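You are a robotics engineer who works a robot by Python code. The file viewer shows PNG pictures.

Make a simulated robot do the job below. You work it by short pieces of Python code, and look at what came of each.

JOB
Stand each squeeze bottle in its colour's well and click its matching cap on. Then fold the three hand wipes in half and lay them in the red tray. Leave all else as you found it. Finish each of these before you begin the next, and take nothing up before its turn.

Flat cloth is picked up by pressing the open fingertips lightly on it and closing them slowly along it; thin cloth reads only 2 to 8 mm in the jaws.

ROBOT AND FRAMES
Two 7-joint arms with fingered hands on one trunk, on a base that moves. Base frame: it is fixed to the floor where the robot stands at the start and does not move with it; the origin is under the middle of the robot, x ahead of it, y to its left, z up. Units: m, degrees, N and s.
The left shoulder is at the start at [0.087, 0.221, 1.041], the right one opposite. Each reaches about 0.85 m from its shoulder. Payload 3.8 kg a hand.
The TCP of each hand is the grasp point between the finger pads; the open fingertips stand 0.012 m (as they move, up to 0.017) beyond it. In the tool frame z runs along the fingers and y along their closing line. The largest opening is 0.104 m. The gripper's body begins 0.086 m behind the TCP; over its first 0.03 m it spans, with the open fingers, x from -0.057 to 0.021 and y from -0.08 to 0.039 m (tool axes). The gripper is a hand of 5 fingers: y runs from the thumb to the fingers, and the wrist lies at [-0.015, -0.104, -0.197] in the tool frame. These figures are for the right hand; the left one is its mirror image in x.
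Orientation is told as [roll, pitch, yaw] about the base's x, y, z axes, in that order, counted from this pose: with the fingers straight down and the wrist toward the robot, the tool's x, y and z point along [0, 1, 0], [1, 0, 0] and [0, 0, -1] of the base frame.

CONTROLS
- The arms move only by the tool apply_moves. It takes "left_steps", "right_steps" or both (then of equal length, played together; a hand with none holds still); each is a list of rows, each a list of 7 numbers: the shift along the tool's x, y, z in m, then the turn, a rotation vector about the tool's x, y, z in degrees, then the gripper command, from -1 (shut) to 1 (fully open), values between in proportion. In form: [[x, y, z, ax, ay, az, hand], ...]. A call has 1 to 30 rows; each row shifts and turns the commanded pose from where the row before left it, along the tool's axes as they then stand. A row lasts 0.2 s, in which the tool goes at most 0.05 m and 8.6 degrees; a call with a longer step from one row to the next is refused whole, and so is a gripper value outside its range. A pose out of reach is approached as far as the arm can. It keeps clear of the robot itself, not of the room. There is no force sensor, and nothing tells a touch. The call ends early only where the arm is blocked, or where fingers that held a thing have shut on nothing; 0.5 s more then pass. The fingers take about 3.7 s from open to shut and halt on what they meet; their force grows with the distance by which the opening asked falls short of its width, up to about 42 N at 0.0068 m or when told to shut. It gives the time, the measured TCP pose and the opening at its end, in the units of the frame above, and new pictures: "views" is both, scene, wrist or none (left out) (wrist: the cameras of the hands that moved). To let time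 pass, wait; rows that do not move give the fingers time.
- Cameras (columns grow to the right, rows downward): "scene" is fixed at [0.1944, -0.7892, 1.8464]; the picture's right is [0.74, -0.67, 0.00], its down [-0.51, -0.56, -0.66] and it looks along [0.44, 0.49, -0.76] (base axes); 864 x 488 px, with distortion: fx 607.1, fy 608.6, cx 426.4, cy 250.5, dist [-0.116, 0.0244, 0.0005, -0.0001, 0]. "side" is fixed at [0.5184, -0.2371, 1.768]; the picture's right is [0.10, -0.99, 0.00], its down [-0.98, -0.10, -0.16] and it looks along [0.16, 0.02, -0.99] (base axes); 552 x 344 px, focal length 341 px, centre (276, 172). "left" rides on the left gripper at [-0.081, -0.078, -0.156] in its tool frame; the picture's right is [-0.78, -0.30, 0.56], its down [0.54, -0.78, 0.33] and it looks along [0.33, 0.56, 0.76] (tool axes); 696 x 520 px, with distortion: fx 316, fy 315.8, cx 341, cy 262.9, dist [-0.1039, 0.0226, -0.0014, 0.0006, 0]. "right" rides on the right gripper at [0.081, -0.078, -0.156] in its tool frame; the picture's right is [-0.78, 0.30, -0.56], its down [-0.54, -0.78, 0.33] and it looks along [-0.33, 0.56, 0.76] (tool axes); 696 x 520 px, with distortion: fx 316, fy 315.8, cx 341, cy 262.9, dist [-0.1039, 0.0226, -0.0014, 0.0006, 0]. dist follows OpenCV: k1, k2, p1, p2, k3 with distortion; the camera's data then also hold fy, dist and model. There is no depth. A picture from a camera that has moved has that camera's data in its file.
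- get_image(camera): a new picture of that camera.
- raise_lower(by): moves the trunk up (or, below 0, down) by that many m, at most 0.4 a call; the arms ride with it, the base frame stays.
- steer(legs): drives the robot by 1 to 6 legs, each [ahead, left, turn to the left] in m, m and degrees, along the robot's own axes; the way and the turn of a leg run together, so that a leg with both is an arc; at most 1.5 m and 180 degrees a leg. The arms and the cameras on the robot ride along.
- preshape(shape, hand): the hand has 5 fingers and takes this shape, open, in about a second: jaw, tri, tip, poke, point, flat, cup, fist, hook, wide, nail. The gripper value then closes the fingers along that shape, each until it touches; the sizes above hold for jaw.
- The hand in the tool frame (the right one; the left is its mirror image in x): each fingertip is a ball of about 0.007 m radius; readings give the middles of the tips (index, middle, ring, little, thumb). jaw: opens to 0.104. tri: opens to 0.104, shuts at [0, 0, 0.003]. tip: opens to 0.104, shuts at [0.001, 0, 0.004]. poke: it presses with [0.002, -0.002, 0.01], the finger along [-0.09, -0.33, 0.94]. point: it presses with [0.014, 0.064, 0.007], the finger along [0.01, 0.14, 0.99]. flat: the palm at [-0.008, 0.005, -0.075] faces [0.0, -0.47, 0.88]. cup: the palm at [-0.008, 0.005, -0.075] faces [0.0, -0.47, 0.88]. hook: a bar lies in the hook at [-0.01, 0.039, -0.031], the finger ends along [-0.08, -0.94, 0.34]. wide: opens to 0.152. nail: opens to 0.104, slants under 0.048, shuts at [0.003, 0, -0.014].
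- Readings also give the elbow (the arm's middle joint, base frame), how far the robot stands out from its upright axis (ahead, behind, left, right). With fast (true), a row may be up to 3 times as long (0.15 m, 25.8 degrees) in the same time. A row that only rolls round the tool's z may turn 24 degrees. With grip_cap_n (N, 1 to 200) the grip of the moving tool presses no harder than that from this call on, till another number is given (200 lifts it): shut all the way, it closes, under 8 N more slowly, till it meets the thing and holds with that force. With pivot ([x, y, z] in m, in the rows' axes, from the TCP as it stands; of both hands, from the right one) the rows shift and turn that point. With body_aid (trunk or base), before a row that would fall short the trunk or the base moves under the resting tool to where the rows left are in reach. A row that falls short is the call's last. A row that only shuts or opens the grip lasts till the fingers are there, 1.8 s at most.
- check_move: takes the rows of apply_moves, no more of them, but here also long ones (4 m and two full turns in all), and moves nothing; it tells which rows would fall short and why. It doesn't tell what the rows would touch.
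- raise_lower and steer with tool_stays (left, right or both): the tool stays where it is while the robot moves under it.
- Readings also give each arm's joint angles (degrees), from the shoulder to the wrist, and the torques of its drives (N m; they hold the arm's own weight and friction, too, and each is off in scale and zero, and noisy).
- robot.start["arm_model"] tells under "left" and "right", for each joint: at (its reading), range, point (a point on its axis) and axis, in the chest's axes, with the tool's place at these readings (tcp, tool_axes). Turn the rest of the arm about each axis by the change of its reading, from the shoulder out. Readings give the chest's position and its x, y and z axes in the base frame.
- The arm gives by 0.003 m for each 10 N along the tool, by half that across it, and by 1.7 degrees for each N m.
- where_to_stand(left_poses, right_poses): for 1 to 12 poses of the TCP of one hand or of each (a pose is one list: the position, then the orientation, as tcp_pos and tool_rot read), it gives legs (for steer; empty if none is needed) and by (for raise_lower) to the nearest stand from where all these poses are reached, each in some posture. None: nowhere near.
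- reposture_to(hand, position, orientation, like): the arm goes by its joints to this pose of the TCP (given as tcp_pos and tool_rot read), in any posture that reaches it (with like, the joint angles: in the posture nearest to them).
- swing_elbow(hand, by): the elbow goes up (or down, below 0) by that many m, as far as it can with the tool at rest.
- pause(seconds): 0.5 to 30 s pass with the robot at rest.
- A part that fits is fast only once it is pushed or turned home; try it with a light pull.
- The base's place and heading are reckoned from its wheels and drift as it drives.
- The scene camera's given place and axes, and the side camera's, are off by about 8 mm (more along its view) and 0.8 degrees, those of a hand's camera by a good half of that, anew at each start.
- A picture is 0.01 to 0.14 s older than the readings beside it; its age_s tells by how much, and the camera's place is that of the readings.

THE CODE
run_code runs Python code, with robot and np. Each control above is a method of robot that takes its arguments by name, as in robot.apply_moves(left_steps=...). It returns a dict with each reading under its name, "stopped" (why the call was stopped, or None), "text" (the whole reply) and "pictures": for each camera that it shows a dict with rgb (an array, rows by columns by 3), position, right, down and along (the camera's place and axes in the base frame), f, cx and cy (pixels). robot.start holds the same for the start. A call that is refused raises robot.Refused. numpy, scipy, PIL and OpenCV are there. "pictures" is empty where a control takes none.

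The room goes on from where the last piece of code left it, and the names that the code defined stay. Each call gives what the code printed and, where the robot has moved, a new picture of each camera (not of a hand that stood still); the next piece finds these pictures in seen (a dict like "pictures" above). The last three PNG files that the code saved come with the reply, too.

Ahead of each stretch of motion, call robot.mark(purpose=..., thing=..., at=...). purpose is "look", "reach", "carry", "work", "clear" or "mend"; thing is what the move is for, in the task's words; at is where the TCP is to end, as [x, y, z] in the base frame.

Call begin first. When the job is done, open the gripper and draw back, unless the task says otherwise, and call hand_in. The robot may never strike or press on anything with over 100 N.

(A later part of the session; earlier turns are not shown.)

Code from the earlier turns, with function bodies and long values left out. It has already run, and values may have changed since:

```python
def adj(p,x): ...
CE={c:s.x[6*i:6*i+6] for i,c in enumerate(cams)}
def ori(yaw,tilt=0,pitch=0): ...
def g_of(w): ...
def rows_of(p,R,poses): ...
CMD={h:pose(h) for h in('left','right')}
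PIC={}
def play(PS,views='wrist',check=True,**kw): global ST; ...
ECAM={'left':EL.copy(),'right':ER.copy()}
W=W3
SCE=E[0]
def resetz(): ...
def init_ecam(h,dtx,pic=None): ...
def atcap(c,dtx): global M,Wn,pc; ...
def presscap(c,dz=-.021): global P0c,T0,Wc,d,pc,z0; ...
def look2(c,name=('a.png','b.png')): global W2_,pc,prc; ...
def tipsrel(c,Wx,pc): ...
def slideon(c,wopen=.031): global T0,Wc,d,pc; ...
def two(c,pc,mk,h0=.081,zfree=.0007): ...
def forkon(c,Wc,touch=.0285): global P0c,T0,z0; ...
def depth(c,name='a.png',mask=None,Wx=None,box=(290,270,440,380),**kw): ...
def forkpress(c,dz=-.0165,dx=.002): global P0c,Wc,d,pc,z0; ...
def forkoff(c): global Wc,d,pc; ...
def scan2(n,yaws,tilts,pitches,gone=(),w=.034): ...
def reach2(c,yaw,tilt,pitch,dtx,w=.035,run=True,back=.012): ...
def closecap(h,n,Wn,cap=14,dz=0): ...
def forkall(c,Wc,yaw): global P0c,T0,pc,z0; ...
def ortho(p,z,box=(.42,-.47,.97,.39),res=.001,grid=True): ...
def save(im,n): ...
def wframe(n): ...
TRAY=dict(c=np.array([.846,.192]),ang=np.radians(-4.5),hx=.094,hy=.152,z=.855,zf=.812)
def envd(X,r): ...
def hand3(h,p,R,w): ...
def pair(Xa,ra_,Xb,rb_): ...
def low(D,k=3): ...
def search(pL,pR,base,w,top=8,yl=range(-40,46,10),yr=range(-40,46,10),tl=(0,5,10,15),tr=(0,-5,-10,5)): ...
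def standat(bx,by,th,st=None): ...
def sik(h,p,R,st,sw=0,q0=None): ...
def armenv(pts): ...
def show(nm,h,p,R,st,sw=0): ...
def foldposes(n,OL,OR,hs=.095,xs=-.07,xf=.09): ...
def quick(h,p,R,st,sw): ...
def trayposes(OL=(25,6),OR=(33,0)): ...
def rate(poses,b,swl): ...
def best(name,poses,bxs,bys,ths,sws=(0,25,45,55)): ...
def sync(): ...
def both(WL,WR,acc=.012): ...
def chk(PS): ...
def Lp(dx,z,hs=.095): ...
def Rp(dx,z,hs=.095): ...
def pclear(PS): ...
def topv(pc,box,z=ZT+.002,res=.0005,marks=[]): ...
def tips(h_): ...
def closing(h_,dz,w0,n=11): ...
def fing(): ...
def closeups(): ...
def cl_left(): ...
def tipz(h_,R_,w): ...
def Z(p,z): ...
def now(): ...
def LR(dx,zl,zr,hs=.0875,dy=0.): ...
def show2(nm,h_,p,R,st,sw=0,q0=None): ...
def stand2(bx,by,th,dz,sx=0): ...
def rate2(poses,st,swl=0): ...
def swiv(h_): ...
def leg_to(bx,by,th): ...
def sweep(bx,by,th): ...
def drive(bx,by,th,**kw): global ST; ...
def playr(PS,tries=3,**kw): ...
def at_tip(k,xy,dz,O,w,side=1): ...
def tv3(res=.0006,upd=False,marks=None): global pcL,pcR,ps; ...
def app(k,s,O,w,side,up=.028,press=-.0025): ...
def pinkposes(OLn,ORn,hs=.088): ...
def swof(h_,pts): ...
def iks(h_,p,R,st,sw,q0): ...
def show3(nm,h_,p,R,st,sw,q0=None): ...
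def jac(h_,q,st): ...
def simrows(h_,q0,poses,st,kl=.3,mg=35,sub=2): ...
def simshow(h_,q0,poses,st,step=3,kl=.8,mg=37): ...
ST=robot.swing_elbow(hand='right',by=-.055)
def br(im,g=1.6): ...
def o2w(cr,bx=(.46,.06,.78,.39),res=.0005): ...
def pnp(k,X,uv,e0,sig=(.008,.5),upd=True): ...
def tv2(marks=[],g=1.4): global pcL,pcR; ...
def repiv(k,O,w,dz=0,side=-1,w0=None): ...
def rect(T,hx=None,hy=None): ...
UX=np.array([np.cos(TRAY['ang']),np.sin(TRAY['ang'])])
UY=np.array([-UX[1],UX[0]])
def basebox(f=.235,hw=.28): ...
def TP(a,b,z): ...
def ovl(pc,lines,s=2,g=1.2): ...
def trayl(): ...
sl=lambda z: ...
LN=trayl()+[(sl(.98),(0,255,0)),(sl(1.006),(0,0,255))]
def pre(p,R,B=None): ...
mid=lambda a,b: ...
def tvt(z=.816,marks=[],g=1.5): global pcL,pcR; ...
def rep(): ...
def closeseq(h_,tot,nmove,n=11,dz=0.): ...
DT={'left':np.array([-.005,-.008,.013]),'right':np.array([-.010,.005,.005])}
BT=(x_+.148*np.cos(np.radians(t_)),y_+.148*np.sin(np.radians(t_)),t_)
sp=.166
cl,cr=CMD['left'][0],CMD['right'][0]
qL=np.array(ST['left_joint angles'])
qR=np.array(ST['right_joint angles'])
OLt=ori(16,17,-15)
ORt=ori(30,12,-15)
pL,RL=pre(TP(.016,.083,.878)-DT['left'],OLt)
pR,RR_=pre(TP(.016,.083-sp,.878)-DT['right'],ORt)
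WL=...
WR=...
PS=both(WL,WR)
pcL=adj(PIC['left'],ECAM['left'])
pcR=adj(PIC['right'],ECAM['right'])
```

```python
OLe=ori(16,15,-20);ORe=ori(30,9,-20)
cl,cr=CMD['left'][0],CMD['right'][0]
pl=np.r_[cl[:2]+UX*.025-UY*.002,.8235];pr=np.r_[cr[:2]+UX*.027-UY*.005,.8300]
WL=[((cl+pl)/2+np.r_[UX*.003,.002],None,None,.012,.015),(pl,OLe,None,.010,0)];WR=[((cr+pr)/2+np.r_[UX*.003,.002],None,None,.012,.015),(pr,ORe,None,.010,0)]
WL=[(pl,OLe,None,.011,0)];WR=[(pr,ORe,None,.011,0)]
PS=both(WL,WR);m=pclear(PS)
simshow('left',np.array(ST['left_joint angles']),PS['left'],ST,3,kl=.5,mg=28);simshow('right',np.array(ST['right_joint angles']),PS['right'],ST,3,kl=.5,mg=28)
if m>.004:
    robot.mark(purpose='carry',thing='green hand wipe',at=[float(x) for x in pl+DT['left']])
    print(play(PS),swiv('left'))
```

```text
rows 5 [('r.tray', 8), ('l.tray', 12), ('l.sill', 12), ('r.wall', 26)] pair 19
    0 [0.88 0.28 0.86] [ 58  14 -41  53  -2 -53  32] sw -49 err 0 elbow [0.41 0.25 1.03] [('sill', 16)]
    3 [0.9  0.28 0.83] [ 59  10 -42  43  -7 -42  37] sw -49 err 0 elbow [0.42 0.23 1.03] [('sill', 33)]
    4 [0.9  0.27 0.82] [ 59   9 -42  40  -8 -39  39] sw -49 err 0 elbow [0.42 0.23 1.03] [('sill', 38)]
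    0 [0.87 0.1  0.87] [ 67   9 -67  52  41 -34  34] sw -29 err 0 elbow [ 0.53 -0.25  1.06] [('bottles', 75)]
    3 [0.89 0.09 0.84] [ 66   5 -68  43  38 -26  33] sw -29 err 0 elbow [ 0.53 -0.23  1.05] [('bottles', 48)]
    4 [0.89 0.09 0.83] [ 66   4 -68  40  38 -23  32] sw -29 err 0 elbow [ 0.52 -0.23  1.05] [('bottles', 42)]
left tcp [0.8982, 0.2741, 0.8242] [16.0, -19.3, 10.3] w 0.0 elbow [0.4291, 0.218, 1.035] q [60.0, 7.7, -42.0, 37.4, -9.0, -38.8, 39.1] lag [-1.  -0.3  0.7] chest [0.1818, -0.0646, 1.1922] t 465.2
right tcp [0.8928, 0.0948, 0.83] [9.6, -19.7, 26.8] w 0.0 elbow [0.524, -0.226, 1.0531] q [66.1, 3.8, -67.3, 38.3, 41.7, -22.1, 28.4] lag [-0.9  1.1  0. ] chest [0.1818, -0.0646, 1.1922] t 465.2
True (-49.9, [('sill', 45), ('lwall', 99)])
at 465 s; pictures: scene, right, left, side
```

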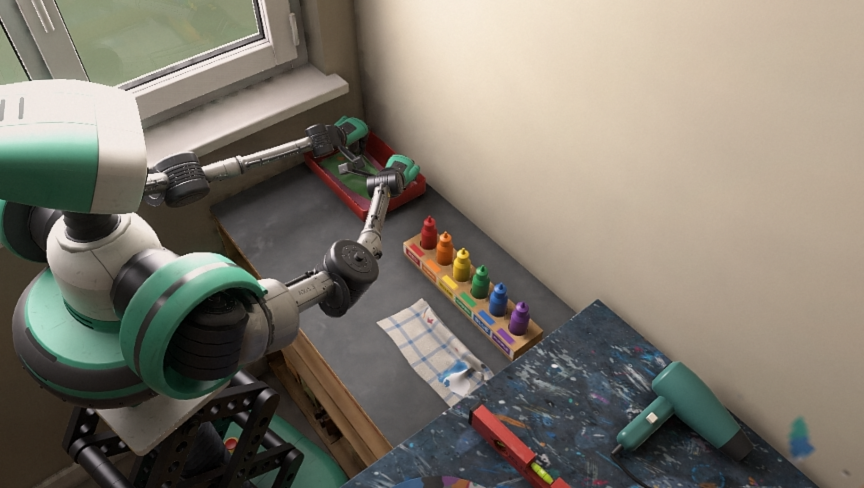

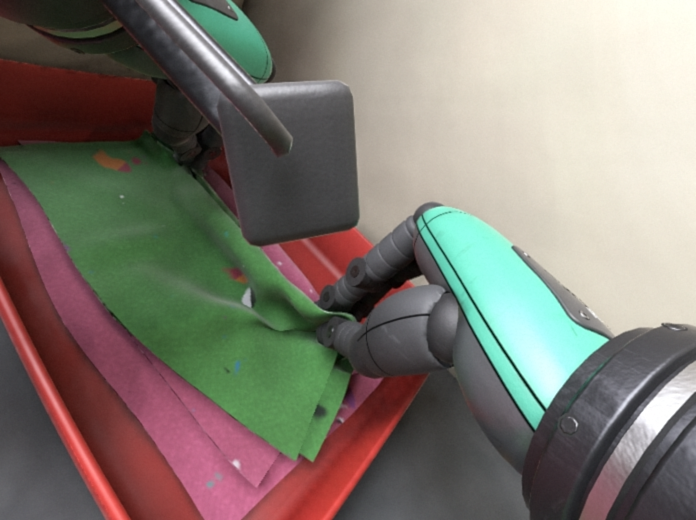

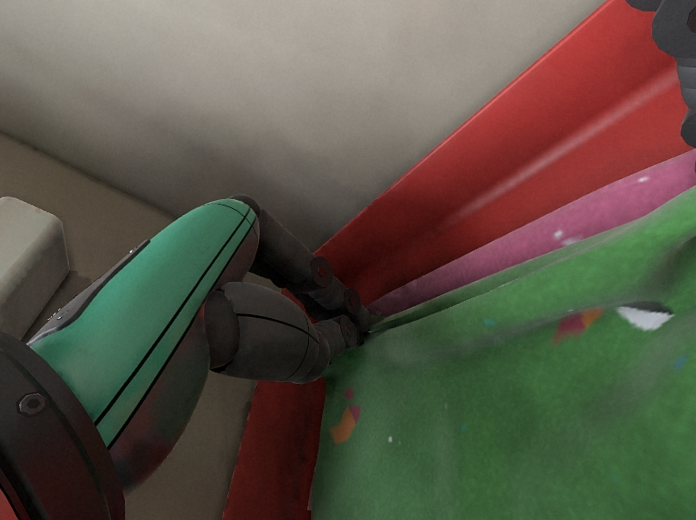

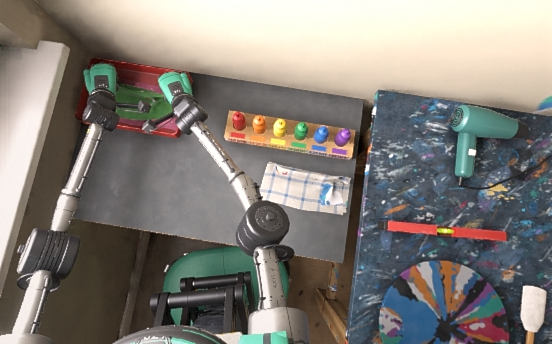

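```python
g50=g_of(.050)
def relseq(h_,back=.004,up=.014):
    p_,R_=CMD[h_];return [(p_+np.r_[-UX*back*min(1,(i+1)/8),up*min(1,(i+1)/8)],R_,g50) for i in range(9)]
PS={h_:relseq(h_) for h_ in('left','right')};pclear(PS)
robot.mark(purpose='clear',thing='green hand wipe',at=[float(x) for x in TP(.01,.07,.89)])
playr(PS);print(ST['left_width'],ST['right_width'])
```

```text
rows 9 [('r.tray', 0), ('l.tray', 2), ('r.wall', 19), ('l.wall', 24)] pair 23
left tcp [0.8952, 0.2746, 0.8379] [16.0, -19.3, 10.3] w 0.0507 elbow [0.4229, 0.2269, 1.0299] q [58.8, 9.7, -41.4, 43.1, -7.3, -42.2, 37.2] lag [-0.  -0.1  0.4] chest [0.1823, -0.0645, 1.1921] t 468.0
right tcp [0.8916, 0.0937, 0.8442] [9.6, -19.7, 26.9] w 0.0514 elbow [0.5269, -0.237, 1.0529] q [66.1, 6.0, -66.4, 43.2, 39.4, -25.0, 30.7] lag [ 1.9 -0.3  0.2] chest [0.1823, -0.0645, 1.1921] t 468.0
0.0507 0.0514
at 468 s; pictures: scene, right, left, side
```

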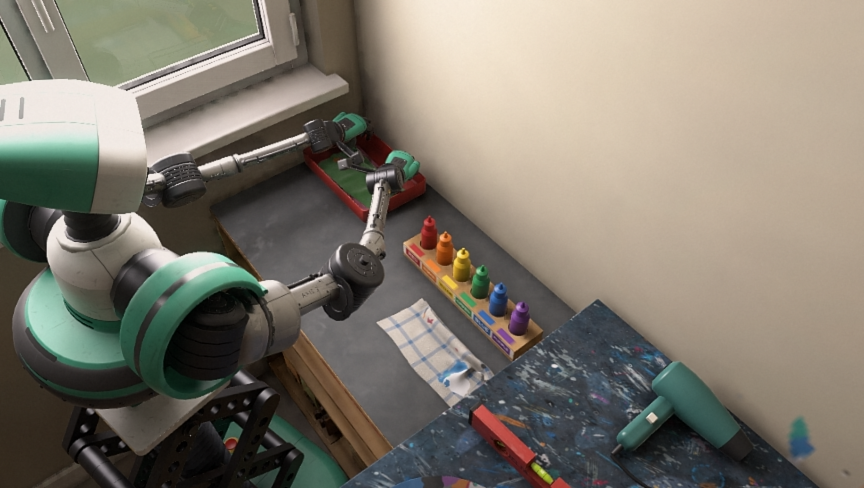

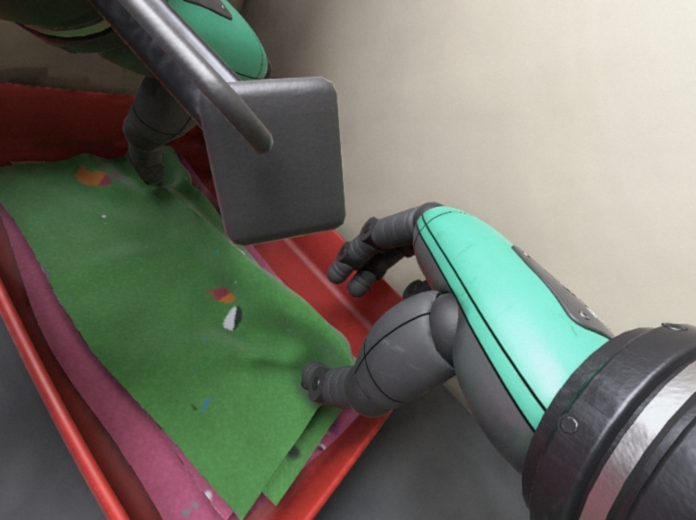

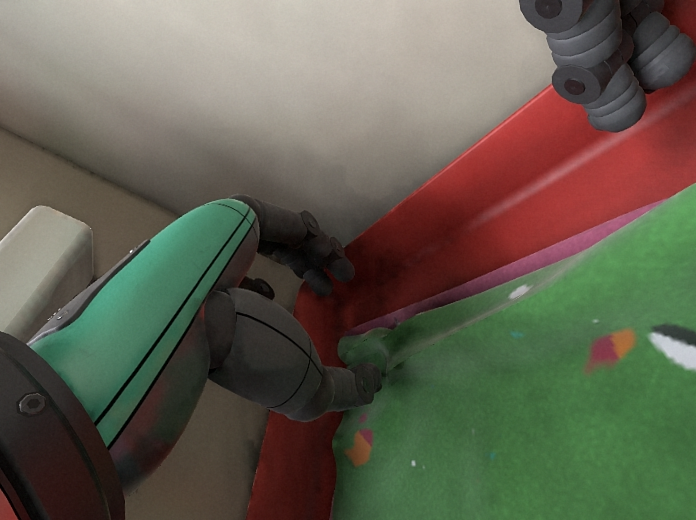

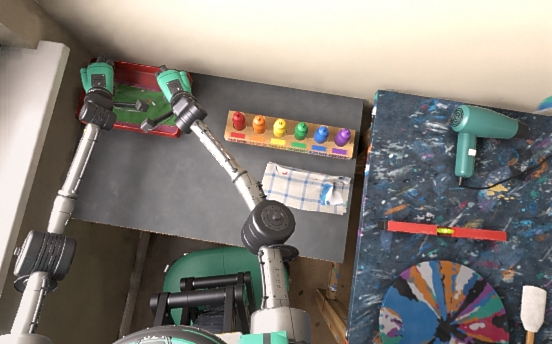

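```python
cl,cr=CMD['left'][0],CMD['right'][0]
WL=[(cl+[-.004,-.003,.016],None,None,.014,.01),(np.array([.866,.250,.880]),ori(14,13,-8),g_of(.036),.025,0)]
WR=[(cr+[-.004,-.003,.016],None,None,.014,.01),(np.array([.860,.068,.887]),ori(29,8,-8),g_of(.036),.025,0)]
PS=both(WL,WR);m=pclear(PS)
QL=simshow('left',np.array(ST['left_joint angles']),PS['left'],ST,2,kl=.6,mg=31)
if m>.004:
    playr(PS);print(swiv('left'),ST['left_width'],ST['right_width'])
    box=(.73,.02,.96,.36);tvt(z=.82,marks=[rect(TRAY)])
```

```text
rows 5 [('l.tray', 12), ('r.tray', 13), ('l.sill', 19), ('r.wall', 25)] pair 17
    0 [0.89 0.27 0.85] [ 57  12 -41  48  -6 -45  36] sw -50 err 0 elbow [0.41 0.24 1.03] [('sill', 24)]
    2 [0.88 0.26 0.87] [ 58  13 -39  54   2 -55  30] sw -51 err 0 elbow [0.42 0.24 1.03] [('sill', 20)]
    4 [0.87 0.25 0.88] [ 60  12 -38  56   6 -62  26] sw -52 err 0 elbow [0.42 0.24 1.04] [('sill', 22)]
    4 [0.87 0.25 0.88] [ 60  12 -38  56   6 -62  26] sw -52 err 0 elbow [0.42 0.24 1.04] [('sill', 22)]
left tcp [0.8656, 0.2497, 0.8797] [13.0, -7.9, 12.2] w 0.0363 elbow [0.426, 0.235, 1.0381] q [60.3, 10.9, -38.1, 54.0, 5.5, -61.9, 26.1] lag [-0.4 -0.3 -0.3] chest [0.1823, -0.0646, 1.1921] t 469.4
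right tcp [0.8619, 0.0674, 0.8875] [8.1, -7.9, 28.0] w 0.0359 elbow [0.5389, -0.2698, 1.0709] q [69.6, 12.6, -64.5, 56.9, 47.3, -46.5, 27.8] lag [ 1.9 -0.6  0.5] chest [0.1823, -0.0646, 1.1921] t 469.4
(-52.8, [('sill', 29), ('lwall', 82)]) 0.0363 0.0359
at 469 s; pictures: scene, right, left, side, t1.png
```

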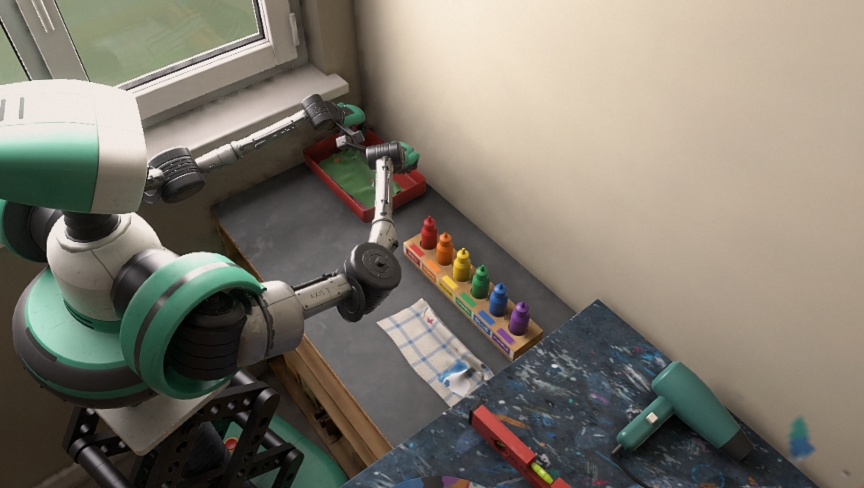

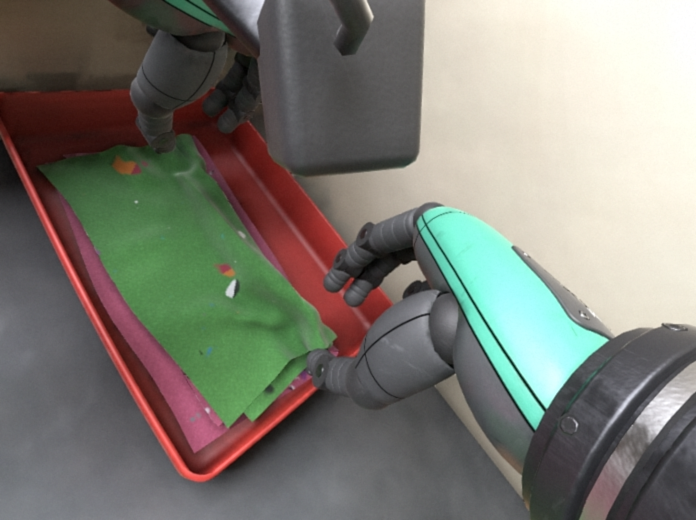

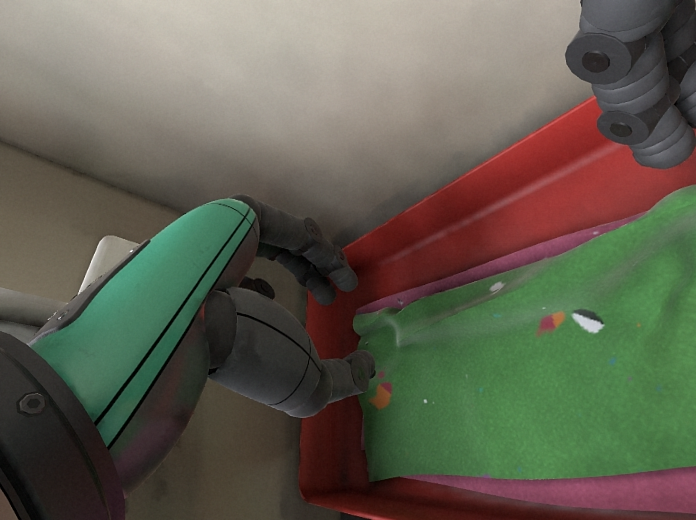

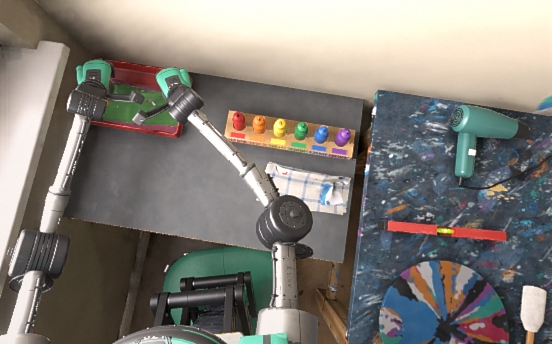

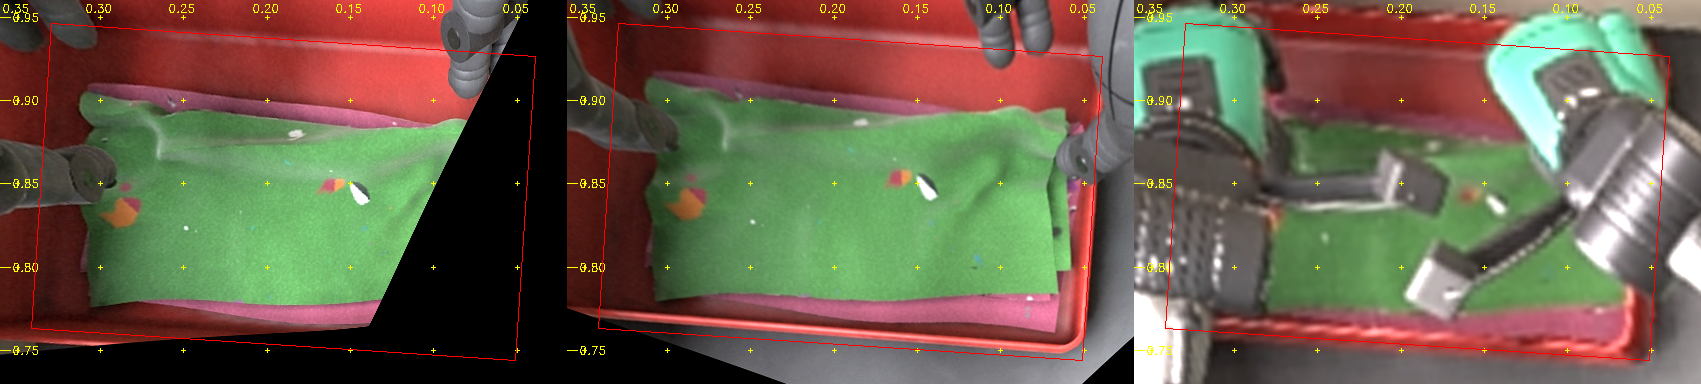

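```python
qL=np.array(ST['left_joint angles']);qR=np.array(ST['right_joint angles'])
DT={'left':np.array([-.011,-.008,.013]),'right':np.array([-.015,.005,.004])}
cl,cr=CMD['left'][0],CMD['right'][0]
print({k:round(float(W[k]),4) for k in('rx','ry','ra','rf','rb','rl','zr')})
OLw=ori(-22,0,0);ORw=ori(25,-6,0)
print('pair',pair(*hand3('left',np.array([.68,-.232,.82]),OLw,.02),*hand3('right',np.array([.665,-.398,.82]),ORw,.02)))
A_=np.array
for nm,WL,WR in[('diag',[(A_([.80,.14,.89]),ori(5,8,-2),None,.04,.05),(A_([.69,.0,.885]),ori(-10,2,0),None,.04,.05),(A_([.678,-.222,.85]),OLw,None,.04,0)],[(A_([.765,-.025,.90]),ori(30,6,-4),None,.04,.05),(A_([.675,-.165,.895]),ori(28,0,0),None,.04,.05),(A_([.672,-.398,.86]),ORw,None,.04,0)]),
  ('over',[(A_([.845,.15,.965]),ori(5,8,-4),None,.04,.05),(A_([.70,-.17,.965]),ori(-18,0,0),None,.045,.05),(A_([.678,-.222,.85]),OLw,None,.04,0)],[(A_([.838,-.03,.975]),ori(30,6,-4),None,.04,.05),(A_([.692,-.348,.975]),ori(26,-4,0),None,.045,.05),(A_([.672,-.398,.86]),ORw,None,.04,0)])]:
    print(nm);PS=both(WL,WR);m=pclear(PS)
    simshow('left',qL,PS['left'],ST,2,kl=.55,mg=30);simshow('right',qR,PS['right'],ST,3,kl=.55,mg=30)
```

```text
{'rx': 0.7803, 'ry': -0.2587, 'ra': -0.0693, 'rf': -0.0432, 'rb': 0.0354, 'rl': 0.179, 'zr': 0.8486}
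pair 0.017961410749353406
diag
rows 17 [('r.bottles', 11), ('r.tray', 25), ('l.sill', 31), ('l.rack', 34)] pair 11
    0 [0.86 0.24 0.88] [ 59  12 -38  58   7 -63  26] sw -53 err 0 elbow [0.42 0.24 1.03] [('sill', 22)]
    2 [0.84 0.2  0.88] [ 55  13 -38  68   9 -70  25] sw -54 err 0 elbow [0.41 0.24 1.02] [('sill', 18)]
    4 [0.8  0.14 0.89] [ 50  13 -39  80  11 -78  26] sw -55 err 0 elbow [0.39 0.24 1.  ] [('sill', 23)]
    6 [0.75 0.08 0.89] [ 45  13 -41  92  13 -82  27] sw -57 err 0 elbow [0.37 0.23 0.98] [('sill', 29)]
    8 [0.71 0.02 0.89] [ 41  11 -44 100  13 -85  28] sw -58 err 0 elbow [0.36 0.22 0.96] [('sill', 43)]
    10 [ 0.69 -0.05  0.88] [ 40   5 -49  98  11 -84  29] sw -61 err 0 elbow [0.36 0.19 0.96] [('sill', 76)]
    12 [ 0.68 -0.13  0.86] [ 42  -3 -55  89   9 -81  31] sw -61 err 0 elbow [0.38 0.15 0.97] [('sill', 116)]
    14 [ 0.68 -0.2   0.85] [ 46 -11 -61  78  10 -76  34] sw -59 err 0 elbow [0.39 0.11 0.98] [('sill', 153)]
    16 [ 0.68 -0.22  0.85] [ 49 -14 -64  73  12 -73  37] sw -56 err 0 elbow [0.4  0.1  0.99] [('sill', 165)]
    16 [ 0.68 -0.22  0.85] [ 49 -14 -64  73  12 -73  37] sw -56 err 0 elbow [0.4  0.1  0.99] [('sill', 165)]
    0 [0.85 0.06 0.89] [ 69  14 -65  62  45 -49  31] sw -29 err 0 elbow [ 0.54 -0.28  1.07] [('bottles', 104)]
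    3 [0.79 0.   0.9 ] [ 64  31 -65  88  44 -57  38] sw -25 err 0 elbow [ 0.52 -0.36  1.06] [('level', 93)]
    6 [ 0.72 -0.09  0.9 ] [ 58  50 -63 111  45 -62  42] sw -19 err 0 elbow [ 0.48 -0.45  1.07] [('level', 50)]
    9 [ 0.68 -0.19  0.89] [ 52  71 -62 126  47 -58  42] sw -7 err 0 elbow [ 0.41 -0.53  1.12] [('level', 107)]
    12 [ 0.67 -0.3   0.87] [ 47  90 -63 125  53 -41  34] sw 9 err 0 elbow [ 0.35 -0.56  1.18] [('level', 129)]
    15 [ 0.67 -0.39  0.86] [ 44 100 -66 120  61 -28  24] sw 20 err 0 elbow [ 0.32 -0.57  1.21] [('level', 94)]
    16 [ 0.67 -0.4   0.86] [ 44 100 -66 119  62 -27  22] sw 20 err 0 elbow [ 0.32 -0.57  1.22] [('level', 92)]
over
rows 18 [('r.tray', 29), ('l.sill', 30), ('l.bottles', 33), ('r.bottles', 33)] pair 8
    0 [0.86 0.24 0.88] [ 59  12 -38  57   7 -63  25] sw -53 err 0 elbow [0.42 0.24 1.04] [('sill', 23)]
    2 [0.86 0.21 0.92] [ 60  11 -37  64  10 -70  23] sw -54 err 0 elbow [0.42 0.24 1.04] [('sill', 26)]
    4 [0.84 0.15 0.96] [ 61   9 -37  70  14 -78  22] sw -56 err 0 elbow [0.43 0.23 1.04] [('sill', 39)]
    6 [0.81 0.07 0.96] [ 59   5 -39  79  14 -84  24] sw -57 err 0 elbow [0.43 0.21 1.03] [('sill', 54)]
    8 [ 0.77 -0.01  0.96] [ 57   1 -43  84  15 -87  27] sw -57 err 0 elbow [0.42 0.18 1.02] [('sill', 78)]
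    10 [ 0.74 -0.09  0.96] [ 56  -4 -49  86  16 -89  30] sw -56 err 0 elbow [0.43 0.15 1.02] [('sill', 106)]
    12 [ 0.7  -0.16  0.96] [ 57  -9 -56  84  18 -87  35] sw -54 err 0 elbow [0.43 0.13 1.02] [('sill', 133)]
    14 [ 0.69 -0.2   0.9 ] [ 55 -10 -63  79  18 -79  38] sw -50 err 0 elbow [0.42 0.12 1.01] [('sill', 143)]
    16 [ 0.68 -0.22  0.86] [ 54 -11 -69  74  18 -73  41] sw -48 err 0 elbow [0.42 0.11 1.01] [('sill', 150)]
    17 [ 0.68 -0.22  0.85] [ 55 -11 -70  73  19 -72  42] sw -46 err 0 elbow [0.42 0.11 1.01] [('sill', 150)]
    0 [0.86 0.06 0.89] [ 70  14 -65  61  46 -49  30] sw -29 err 0 elbow [ 0.54 -0.28  1.07] [('bottles', 107)]
    3 [ 0.84 -0.    0.95] [ 71  26 -62  76  52 -59  28] sw -27 err 0 elbow [ 0.54 -0.34  1.09] [('level', 130)]
    6 [ 0.8  -0.11  0.98] [ 68  46 -58  97  57 -66  28] sw -22 err 0 elbow [ 0.51 -0.43  1.1 ] [('level', 81)]
    9 [ 0.75 -0.23  0.98] [ 61  70 -54 114  65 -62  26] sw -11 err 0 elbow [ 0.43 -0.52  1.13] [('level', 114)]
    12 [ 0.7  -0.34  0.97] [ 55  96 -55 123  75 -48  18] sw 6 err 0 elbow [ 0.33 -0.57  1.2 ] [('level', 187)]
    15 [ 0.68 -0.39  0.88] [ 48 101 -66 121  66 -31  20] sw 18 err 0 elbow [ 0.32 -0.57  1.22] [('level', 114)]
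    17 [ 0.67 -0.4   0.86] [ 46 100 -68 119  62 -28  22] sw 20 err 0 elbow [ 0.32 -0.57  1.21] [('level', 92)]
at 469 s; pictures: none, as the robot has not moved
```

```python
ps=adj(robot.get_image(camera='side')['pictures']['side'],CE['side']);pcs=adj(robot.get_image(camera='scene')['pictures']['scene'],SCE)
box=(.54,-.48,.78,-.16)
save(np.hstack([br(topv(q_,box,res=.0005),1.0) for q_ in(ps,pcs)]),'t1.png')
pwl=A_([.682,-.232,.821]);pwr=A_([.667,-.398,.821])
for L_,R_ in[((15,10),(33,-5)),((15,4),(33,0)),((10,2),(30,2)),((15,0),(30,0)),((20,5),(35,0)),((0,-4),(22,2)),((-6,-4),(16,4)),((-22,0),(25,-6)),((25,5),(35,0)),((-35,0),(-18,-4))]:
    HL=hand3('left',pwl,ori(*L_,0),.02);HR=hand3('right',pwr,ori(*R_,0),.02)
    print(L_,R_,'pair',round(1000*pair(*HL,*HR)),low(envd(*HL),2),low(envd(*HR),4))
for B_ in[(.06,-.097,-12),(.11,-.087,-12),(.11,-.087,-6)]:
    st=standat(*B_);print(B_)
    show3('w','left',pwl,ori(15,4,0),st,-55,qL);show3('w','right',pwr,ori(33,0,0),st,-10,qR)
```

```text
(15, 10) (33, -5) pair 16 [('rack', 9), ('bottles', 33)] [('rack', 14), ('hi', 24), ('level', 24), ('bottles', 31)]
(15, 4) (33, 0) pair 24 [('rack', 10), ('bottles', 34)] [('rack', 12), ('hi', 18), ('level', 22), ('bottles', 27)]
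(10, 2) (30, 2) pair 17 [('rack', 8), ('bottles', 33)] [('rack', 11), ('hi', 15), ('level', 21), ('bottles', 27)]
(15, 0) (30, 0) pair 22 [('rack', 10), ('bottles', 35)] [('rack', 11), ('hi', 18), ('level', 22), ('bottles', 28)]
(20, 5) (35, 0) pair 32 [('rack', 11), ('bottles', 36)] [('rack', 13), ('hi', 17), ('level', 23), ('bottles', 26)]
(0, -4) (22, 2) pair 14 [('rack', 6), ('bottles', 30)] [('rack', 9), ('hi', 15), ('level', 21), ('bottles', 32)]
(-6, -4) (16, 4) pair 12 [('rack', 5), ('bottles', 29)] [('rack', 7), ('hi', 11), ('level', 20), ('bottles', 32)]
(-22, 0) (25, -6) pair 18 [('rack', 5), ('bottles', 29)] [('rack', 12), ('hi', 28), ('level', 30), ('bottles', 34)]
(25, 5) (35, 0) pair 25 [('rack', 11), ('bottles', 36)] [('rack', 13), ('hi', 17), ('level', 23), ('bottles', 26)]
(-35, 0) (-18, -4) pair 5 [('rack', 7), ('bottles', 25)] [('rack', 11), ('hi', 14), ('bottles', 36), ('level', 85)]
(0.06, -0.097, -12)
  w           l sw -55 [ 60 -10 -49  44  -2 -80  69] err 0.0 d 0.60 lim 12 elbow [ 0.36 -0.01  1.04] [('bottles', 195)] [('rack', 4)]
  w           r sw -9 [ 73  31 -77  54  93 -46 -32] err 0.0 d 0.58 lim 51 elbow [ 0.27 -0.5   1.09] [('level', 38)] [('rack', 8)]
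(0.11, -0.087, -12)
  w           l sw -54 [ 54  -7 -53  59  -3 -89  72] err 0.0 d 0.57 lim 16 elbow [0.4  0.02 1.01] [('bottles', 189)] [('rack', 4)]
  w           r sw -9 [ 67  43 -74  72  86 -45 -24] err 0.0 d 0.54 lim 65 elbow [ 0.27 -0.53  1.08] [('level', 35)] [('rack', 8)]
(0.11, -0.087, -6)
  w           l sw -54 [ 57 -15 -55  49  -3 -84  71] err 0.0 d 0.59 lim 7 elbow [0.38 0.01 1.03] [('bottles', 192)] [('rack', 4)]
  w           r sw -9 [ 60  52 -67  79  83 -45 -21] err 0.0 d 0.52 lim 64 elbow [ 0.27 -0.54  1.08] [('level', 35)] [('rack', 8)]
at 469 s; pictures: t1.png
```

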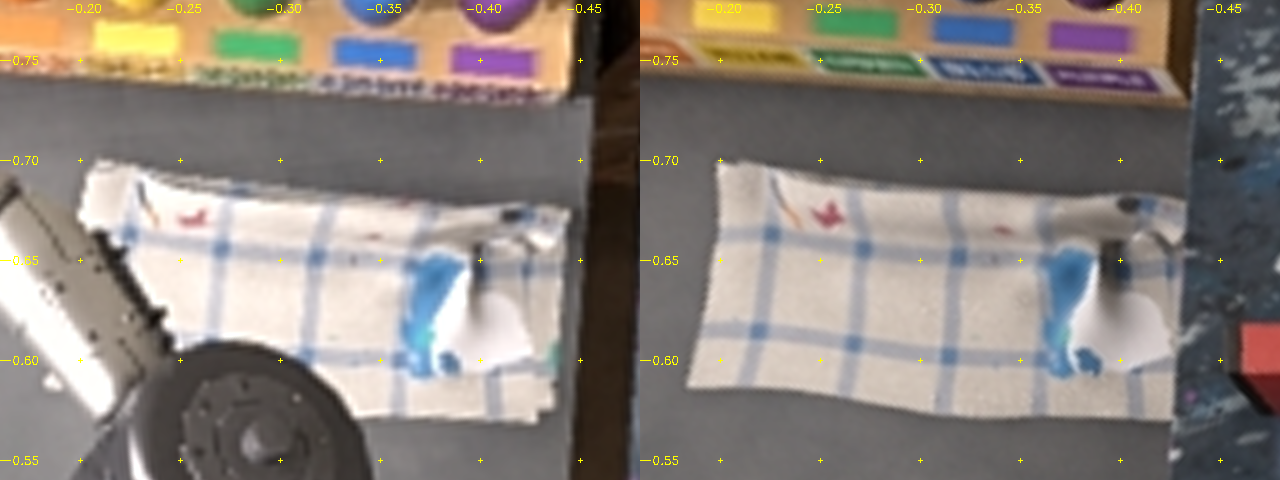

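```python
BW=(.09,-.091,-13.)
OLw=ori(5,-1,-10);ORw=ori(26,2,-8)
pL,RL=pre(A_([.672,-.228,.975])-DT['left'],OLw,BW);pR,RR_=pre(A_([.655,-.392,.978])-DT['right'],ORw,BW);print(pL,pR)
WL=[(A_([.850,.185,.950]),ori(18,9,-9),None,.035,.04),(pL,RL,g_of(.03),.04,0)];WR=[(A_([.862,.005,.965]),ori(37,6,-8),None,.035,.04),(pR,RR_,g_of(.03),.04,0)]
PS=both(WL,WR);m=pclear(PS)
QL=simshow('left',qL,PS['left'],ST,2,kl=.55,mg=30);QR=simshow('right',qR,PS['right'],ST,3,kl=.55,mg=30)
```

```text
[0.785  0.0475 0.962 ] [ 0.844  -0.1199  0.974 ]
rows 10 [('l.sill', 29), ('r.bottles', 29), ('r.tray', 30), ('r.wall', 42)] pair 4
    0 [0.86 0.25 0.89] [ 59  12 -38  57   6 -64  26] sw -53 err 0 elbow [0.42 0.24 1.04] [('sill', 23)]
    2 [0.86 0.21 0.92] [ 59  11 -37  64   5 -71  30] sw -54 err 0 elbow [0.42 0.24 1.03] [('sill', 27)]
    4 [0.84 0.16 0.95] [ 58   8 -38  73   2 -80  37] sw -56 err 0 elbow [0.42 0.22 1.03] [('sill', 40)]
    6 [0.81 0.1  0.96] [ 54   4 -40  81  -4 -89  48] sw -59 err 0 elbow [0.42 0.2  1.01] [('sill', 63)]
    8 [0.79 0.05 0.96] [ 53   1 -43  85  -7 -94  55] sw -59 err 0 elbow [0.41 0.18 1.01] [('sill', 81)]
    9 [0.79 0.05 0.96] [ 53   1 -44  85  -7 -94  56] sw -59 err 0 elbow [0.41 0.18 1.01] [('sill', 82)]
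    0 [0.86 0.06 0.89] [ 70  14 -65  60  46 -48  29] sw -29 err 0 elbow [ 0.54 -0.27  1.07] [('bottles', 106)]
    3 [0.86 0.02 0.95] [ 72  23 -62  69  56 -54  19] sw -28 err 0 elbow [ 0.54 -0.32  1.09] [('level', 146)]
    6 [ 0.85 -0.07  0.97] [ 70  37 -57  79  70 -56   0] sw -26 err 0 elbow [ 0.53 -0.39  1.1 ] [('level', 99)]
    9 [ 0.84 -0.12  0.97] [ 68  43 -55  81  77 -58 -10] sw -25 err 0 elbow [ 0.51 -0.42  1.1 ] [('level', 84)]
    9 [ 0.84 -0.12  0.97] [ 68  43 -55  81  77 -58 -10] sw -25 err 0 elbow [ 0.51 -0.42  1.1 ] [('level', 84)]
at 469 s; pictures: none, as the robot has not moved
```

```python
OLw=ori(6,-2,-9);ORw=ori(27,4,-9)
pL,RL=pre(A_([.672,-.224,.975])-DT['left'],OLw,BW);pR,RR_=pre(A_([.655,-.392,.978])-DT['right'],ORw,BW)
WL=[(A_([.848,.187,.950]),ori(19,7,-9),None,.035,.04),(pL,RL,g_of(.03),.04,0)];WR=[(A_([.856,.0,.962]),ori(38,8,-9),None,.035,.04),(pR,RR_,g_of(.03),.04,0)]
PS=both(WL,WR);m=pclear(PS)
if m>.011:
    robot.mark(purpose='reach',thing='white hand wipe',at=[0.685,-0.232,0.85])
    ok=play(PS);print(ok,swiv('left'));m=sweep(*BW)
```

```text
rows 10 [('r.bottles', 28), ('l.sill', 29), ('r.tray', 29), ('r.wall', 46)] pair 15
left tcp [0.7836, 0.0514, 0.9616] [-1.9, -9.1, 29.6] w 0.0285 elbow [0.4191, 0.1771, 1.0101] q [54.2, 0.5, -44.2, 83.2, -5.9, -94.2, 58.0] lag [ 0.2  0.2 -0.4] chest [0.1822, -0.0646, 1.1924] t 472.0
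right tcp [0.8456, -0.1199, 0.9744] [4.0, -8.8, 50.0] w 0.0314 elbow [0.513, -0.4221, 1.098] q [68.5, 43.0, -54.6, 77.3, 82.6, -56.8, -15.1] lag [1.6 0.  0.4] chest [0.1822, -0.0646, 1.1924] t 472.0
True (-58.1, [('sill', 82), ('lwall', 137)])
left [ 0.686 -0.222  0.959] elbow [0.399 0.047 1.011]
right [ 0.674 -0.404  0.97 ] elbow [ 0.246 -0.539  1.098]
[('r.bottles', 25), ('l.bottles', 32), ('r.wall', 40), ('rarm.level', 78)]
at 472 s; pictures: scene, right, left, side
```

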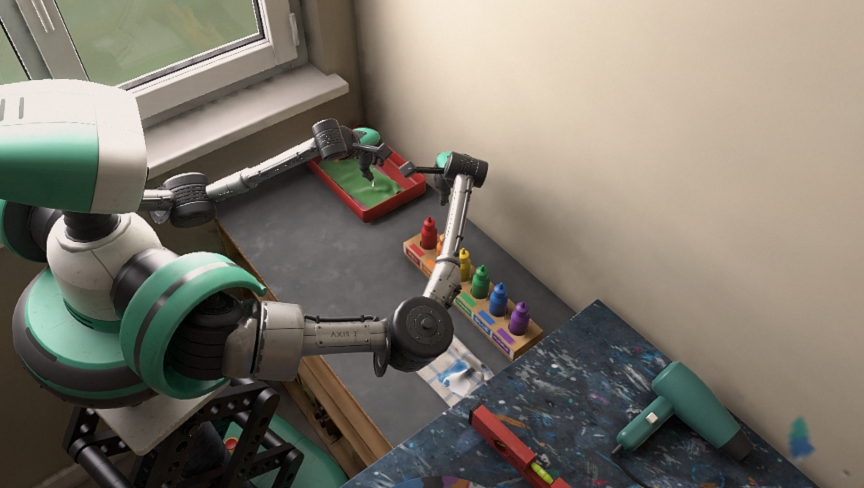

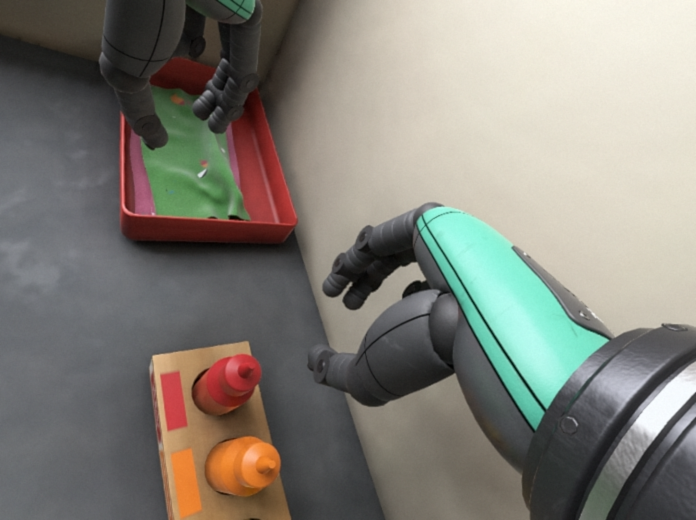

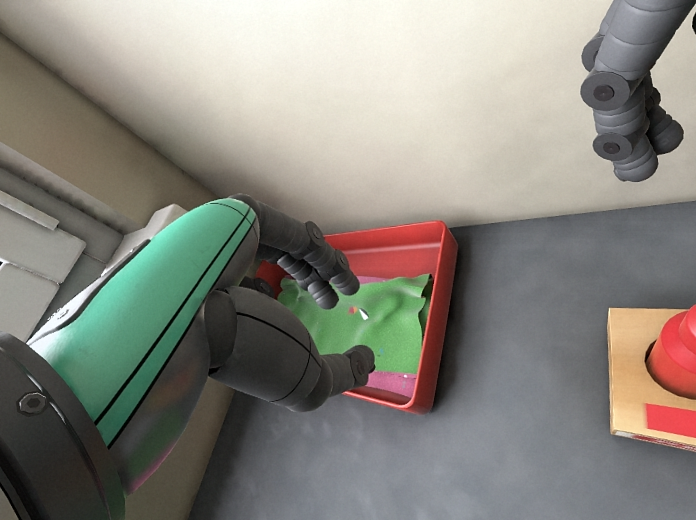

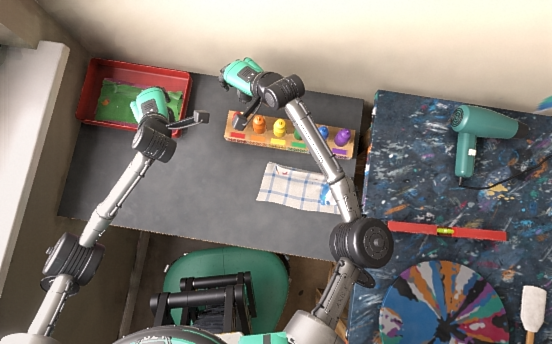

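```python
drive(*BW);print(swiv('left'))
qL=np.array(ST['left_joint angles']);qR=np.array(ST['right_joint angles'])
for k in('left','right'):
    PIC[k]=robot.get_image(camera=k)['pictures'][k];init_ecam(k,DT[k])
box=(.54,-.48,.78,-.16)
tv3(res=.0005,upd=True,marks=[])
```

```text
leg [ -0.1    -0.022 -23.6  ]
None [0.0901, -0.0947, -13.3]
left tcp [0.6806, -0.2207, 0.9621] [-1.9, -9.1, 5.5] w 0.0285 elbow [0.4002, 0.0431, 1.0099] q [54.1, 0.5, -44.2, 83.3, -5.9, -94.2, 57.9] lag [0. 0. 0.] chest [0.0847, -0.0815, 1.1924] t 474.1
right tcp [0.6679, -0.4028, 0.9749] [4.0, -8.8, 25.8] w 0.0314 elbow [0.241, -0.5419, 1.098] q [68.6, 43.0, -54.6, 77.2, 82.6, -56.8, -15.2] lag [0. 0. 0.] chest [0.0847, -0.0815, 1.1924] t 474.1
(-58.1, [('sill', 217), ('bottles', 266)])
cam [-2.4  5.1 -0.5] [ 0.25 -0.54  0.31] n 429 mad 0.26
true tcp [ 0.6734 -0.2209  0.9724] d told [-7.2 -0.2 10.3] d cmd [-7.2 -0.2 10.3]
cam [-3.7  8.   0.9] [0.99 0.19 0.09] n 373 mad 0.25
true tcp [ 0.6632 -0.3902  0.9739] d told [-4.7 12.6 -1. ] d cmd [-4.7 12.6 -1. ]
at 474 s; pictures: scene, right, left, side, t1.png
```

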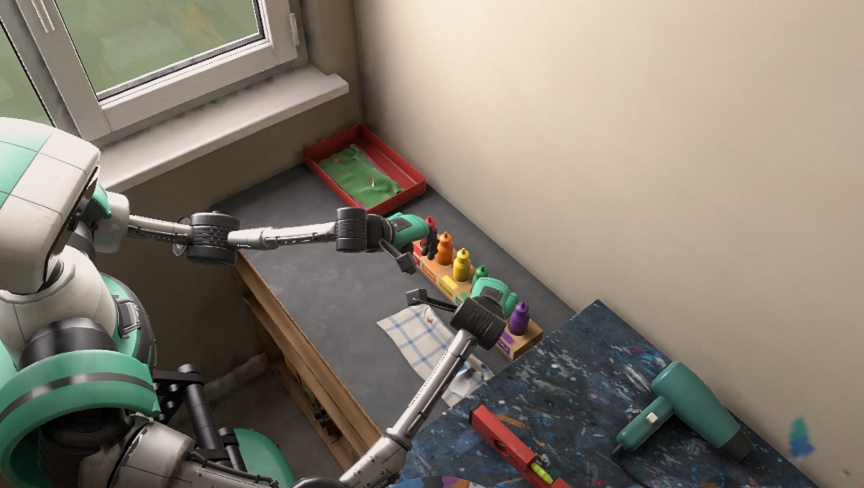

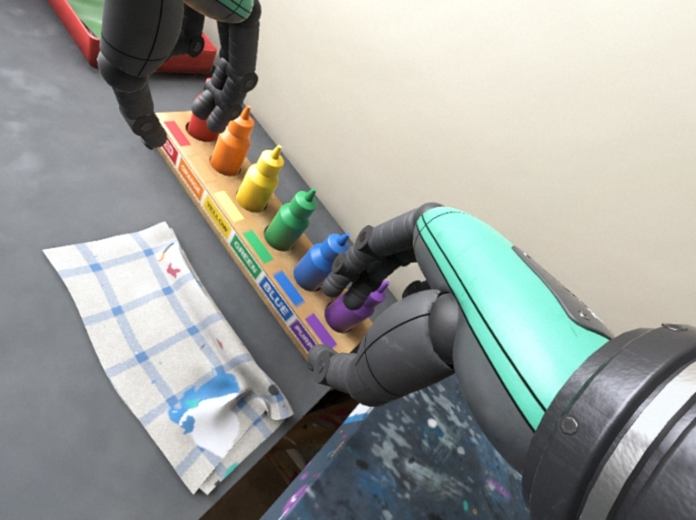

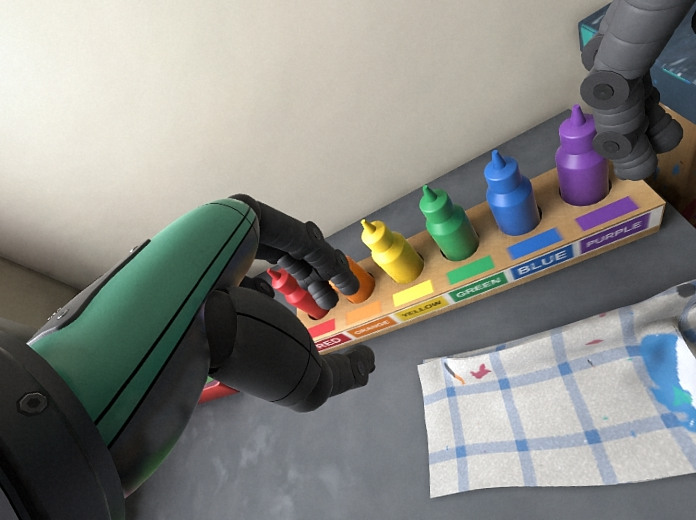

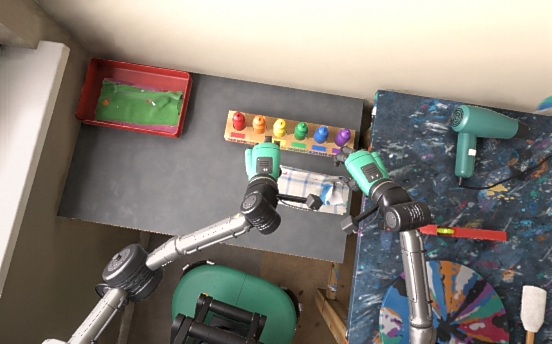

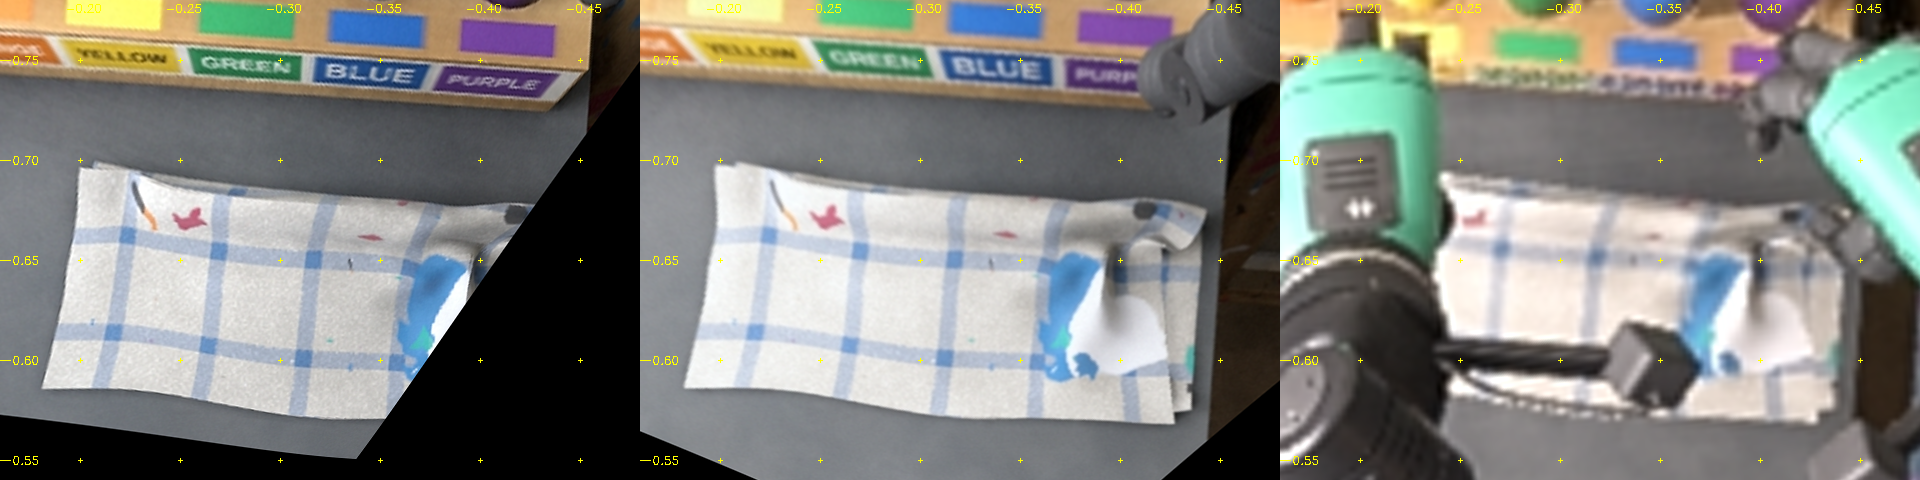

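```python
ZC={'left':.8189-DT['left'][2],'right':.8173-DT['right'][2]}
OLw=ori(5,-1,2);ORw=ori(25,2,2.5);wl=wr=.022
fl=A_([.7015,-.2325]);fr=A_([.6885,-.392])
def targ():
    global pl,pr
    pl=at_tip('left',fl,-.0019+.0012,OLw,wl,1);pr=at_tip('right',fr,-.0019+.0012,ORw,wr,1)
    for h_,p_,O_,w_ in(('left',pl,OLw,wl),('right',pr,ORw,wr)):
        th_=p_+O_@[0,-(w_/2+.007),.003];print(h_,'tcp',(p_+DT[h_]).round(4),'thumb',(th_+DT[h_])[:2].round(4),'dz',round((th_[2]-ZC[h_])*1000,1))
targ()
pclear({'left':[(pl,OLw,g_of(wl))],'right':[(pr,ORw,g_of(wr))]})
PS=both([(pl+[-.002,0,.032],OLw,g_of(wl),.03,0)],[(pr+[-.002,0,.034],ORw,g_of(wr),.03,0)]);m=pclear(PS)
simshow('left',qL,PS['left'],ST,3,kl=.55,mg=30);simshow('right',qR,PS['right'],ST,3,kl=.55,mg=30)
if m>.006:
    print(play(PS));tv3(res=.0005,upd=True,marks=[fl,fr])
```

```text
left tcp [ 0.6837 -0.234   0.8226] thumb [ 0.6657 -0.2356] dz 1.4
right tcp [ 0.6724 -0.3997  0.8212] thumb [ 0.656  -0.4073] dz 1.7
rows 1 [('r.rack', 2), ('l.rack', 4), ('r.hi', 16), ('r.bottles', 22)] pair 7
rows 6 [('r.rack', 22), ('l.rack', 24), ('r.bottles', 24), ('r.hi', 26)] pair 7
    0 [ 0.68 -0.22  0.95] [ 53   2 -44  85  -5 -94  58] sw -58 err 0 elbow [0.4  0.05 1.01] [('sill', 210)]
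    3 [ 0.69 -0.23  0.87] [ 52   0 -45  72   0 -86  60] sw -58 err 0 elbow [0.39 0.04 1.  ] [('bottles', 212)]
    5 [ 0.69 -0.23  0.84] [ 53  -1 -46  66   3 -83  60] sw -57 err 0 elbow [0.39 0.04 1.01] [('bottles', 193)]
    0 [ 0.67 -0.4   0.97] [ 69  43 -56  78  81 -57 -13] sw -24 err 0 elbow [ 0.24 -0.54  1.1 ] [('hi', 121)]
    3 [ 0.67 -0.41  0.89] [ 67  37 -60  68  77 -56 -16] sw -23 err 0 elbow [ 0.26 -0.52  1.08] [('level', 87)]
    5 [ 0.68 -0.41  0.86] [ 67  34 -62  63  76 -56 -18] sw -22 err 0 elbow [ 0.27 -0.5   1.08] [('level', 67)]
left tcp [0.6889, -0.2342, 0.8444] [-0.9, 2.1, 5.0] w 0.0226 elbow [0.3951, 0.0283, 1.01] q [54.2, -2.5, -46.6, 62.6, 2.2, -82.0, 60.3] lag [-0.  -0.4  0.1] chest [0.0856, -0.0815, 1.1925] t 475.8
right tcp [0.6754, -0.4118, 0.8553] [2.2, 2.6, 24.9] w 0.0207 elbow [0.2731, -0.5017, 1.0739] q [66.6, 32.5, -60.4, 59.9, 76.7, -56.3, -20.3] lag [ 0.3  0.5 -0.9] chest [0.0856, -0.0815, 1.1925] t 475.8
True
cam [-5.4  4.2 -0.1] [ 0.51 -0.85  0.32] n 459 mad 0.41
true tcp [ 0.6813 -0.2345  0.8567] d told [-7.6 -0.3 12.3] d cmd [-7.6 -0.7 12.4]
cam [-4.7  9.5  2.5] [0.95 0.3  0.21] n 371 mad 0.36
true tcp [ 0.6694 -0.3973  0.8557] d told [-6.  14.5  0.4] d cmd [-5.7 15.  -0.4]
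at 476 s; pictures: scene, right, left, side, t1.png
```

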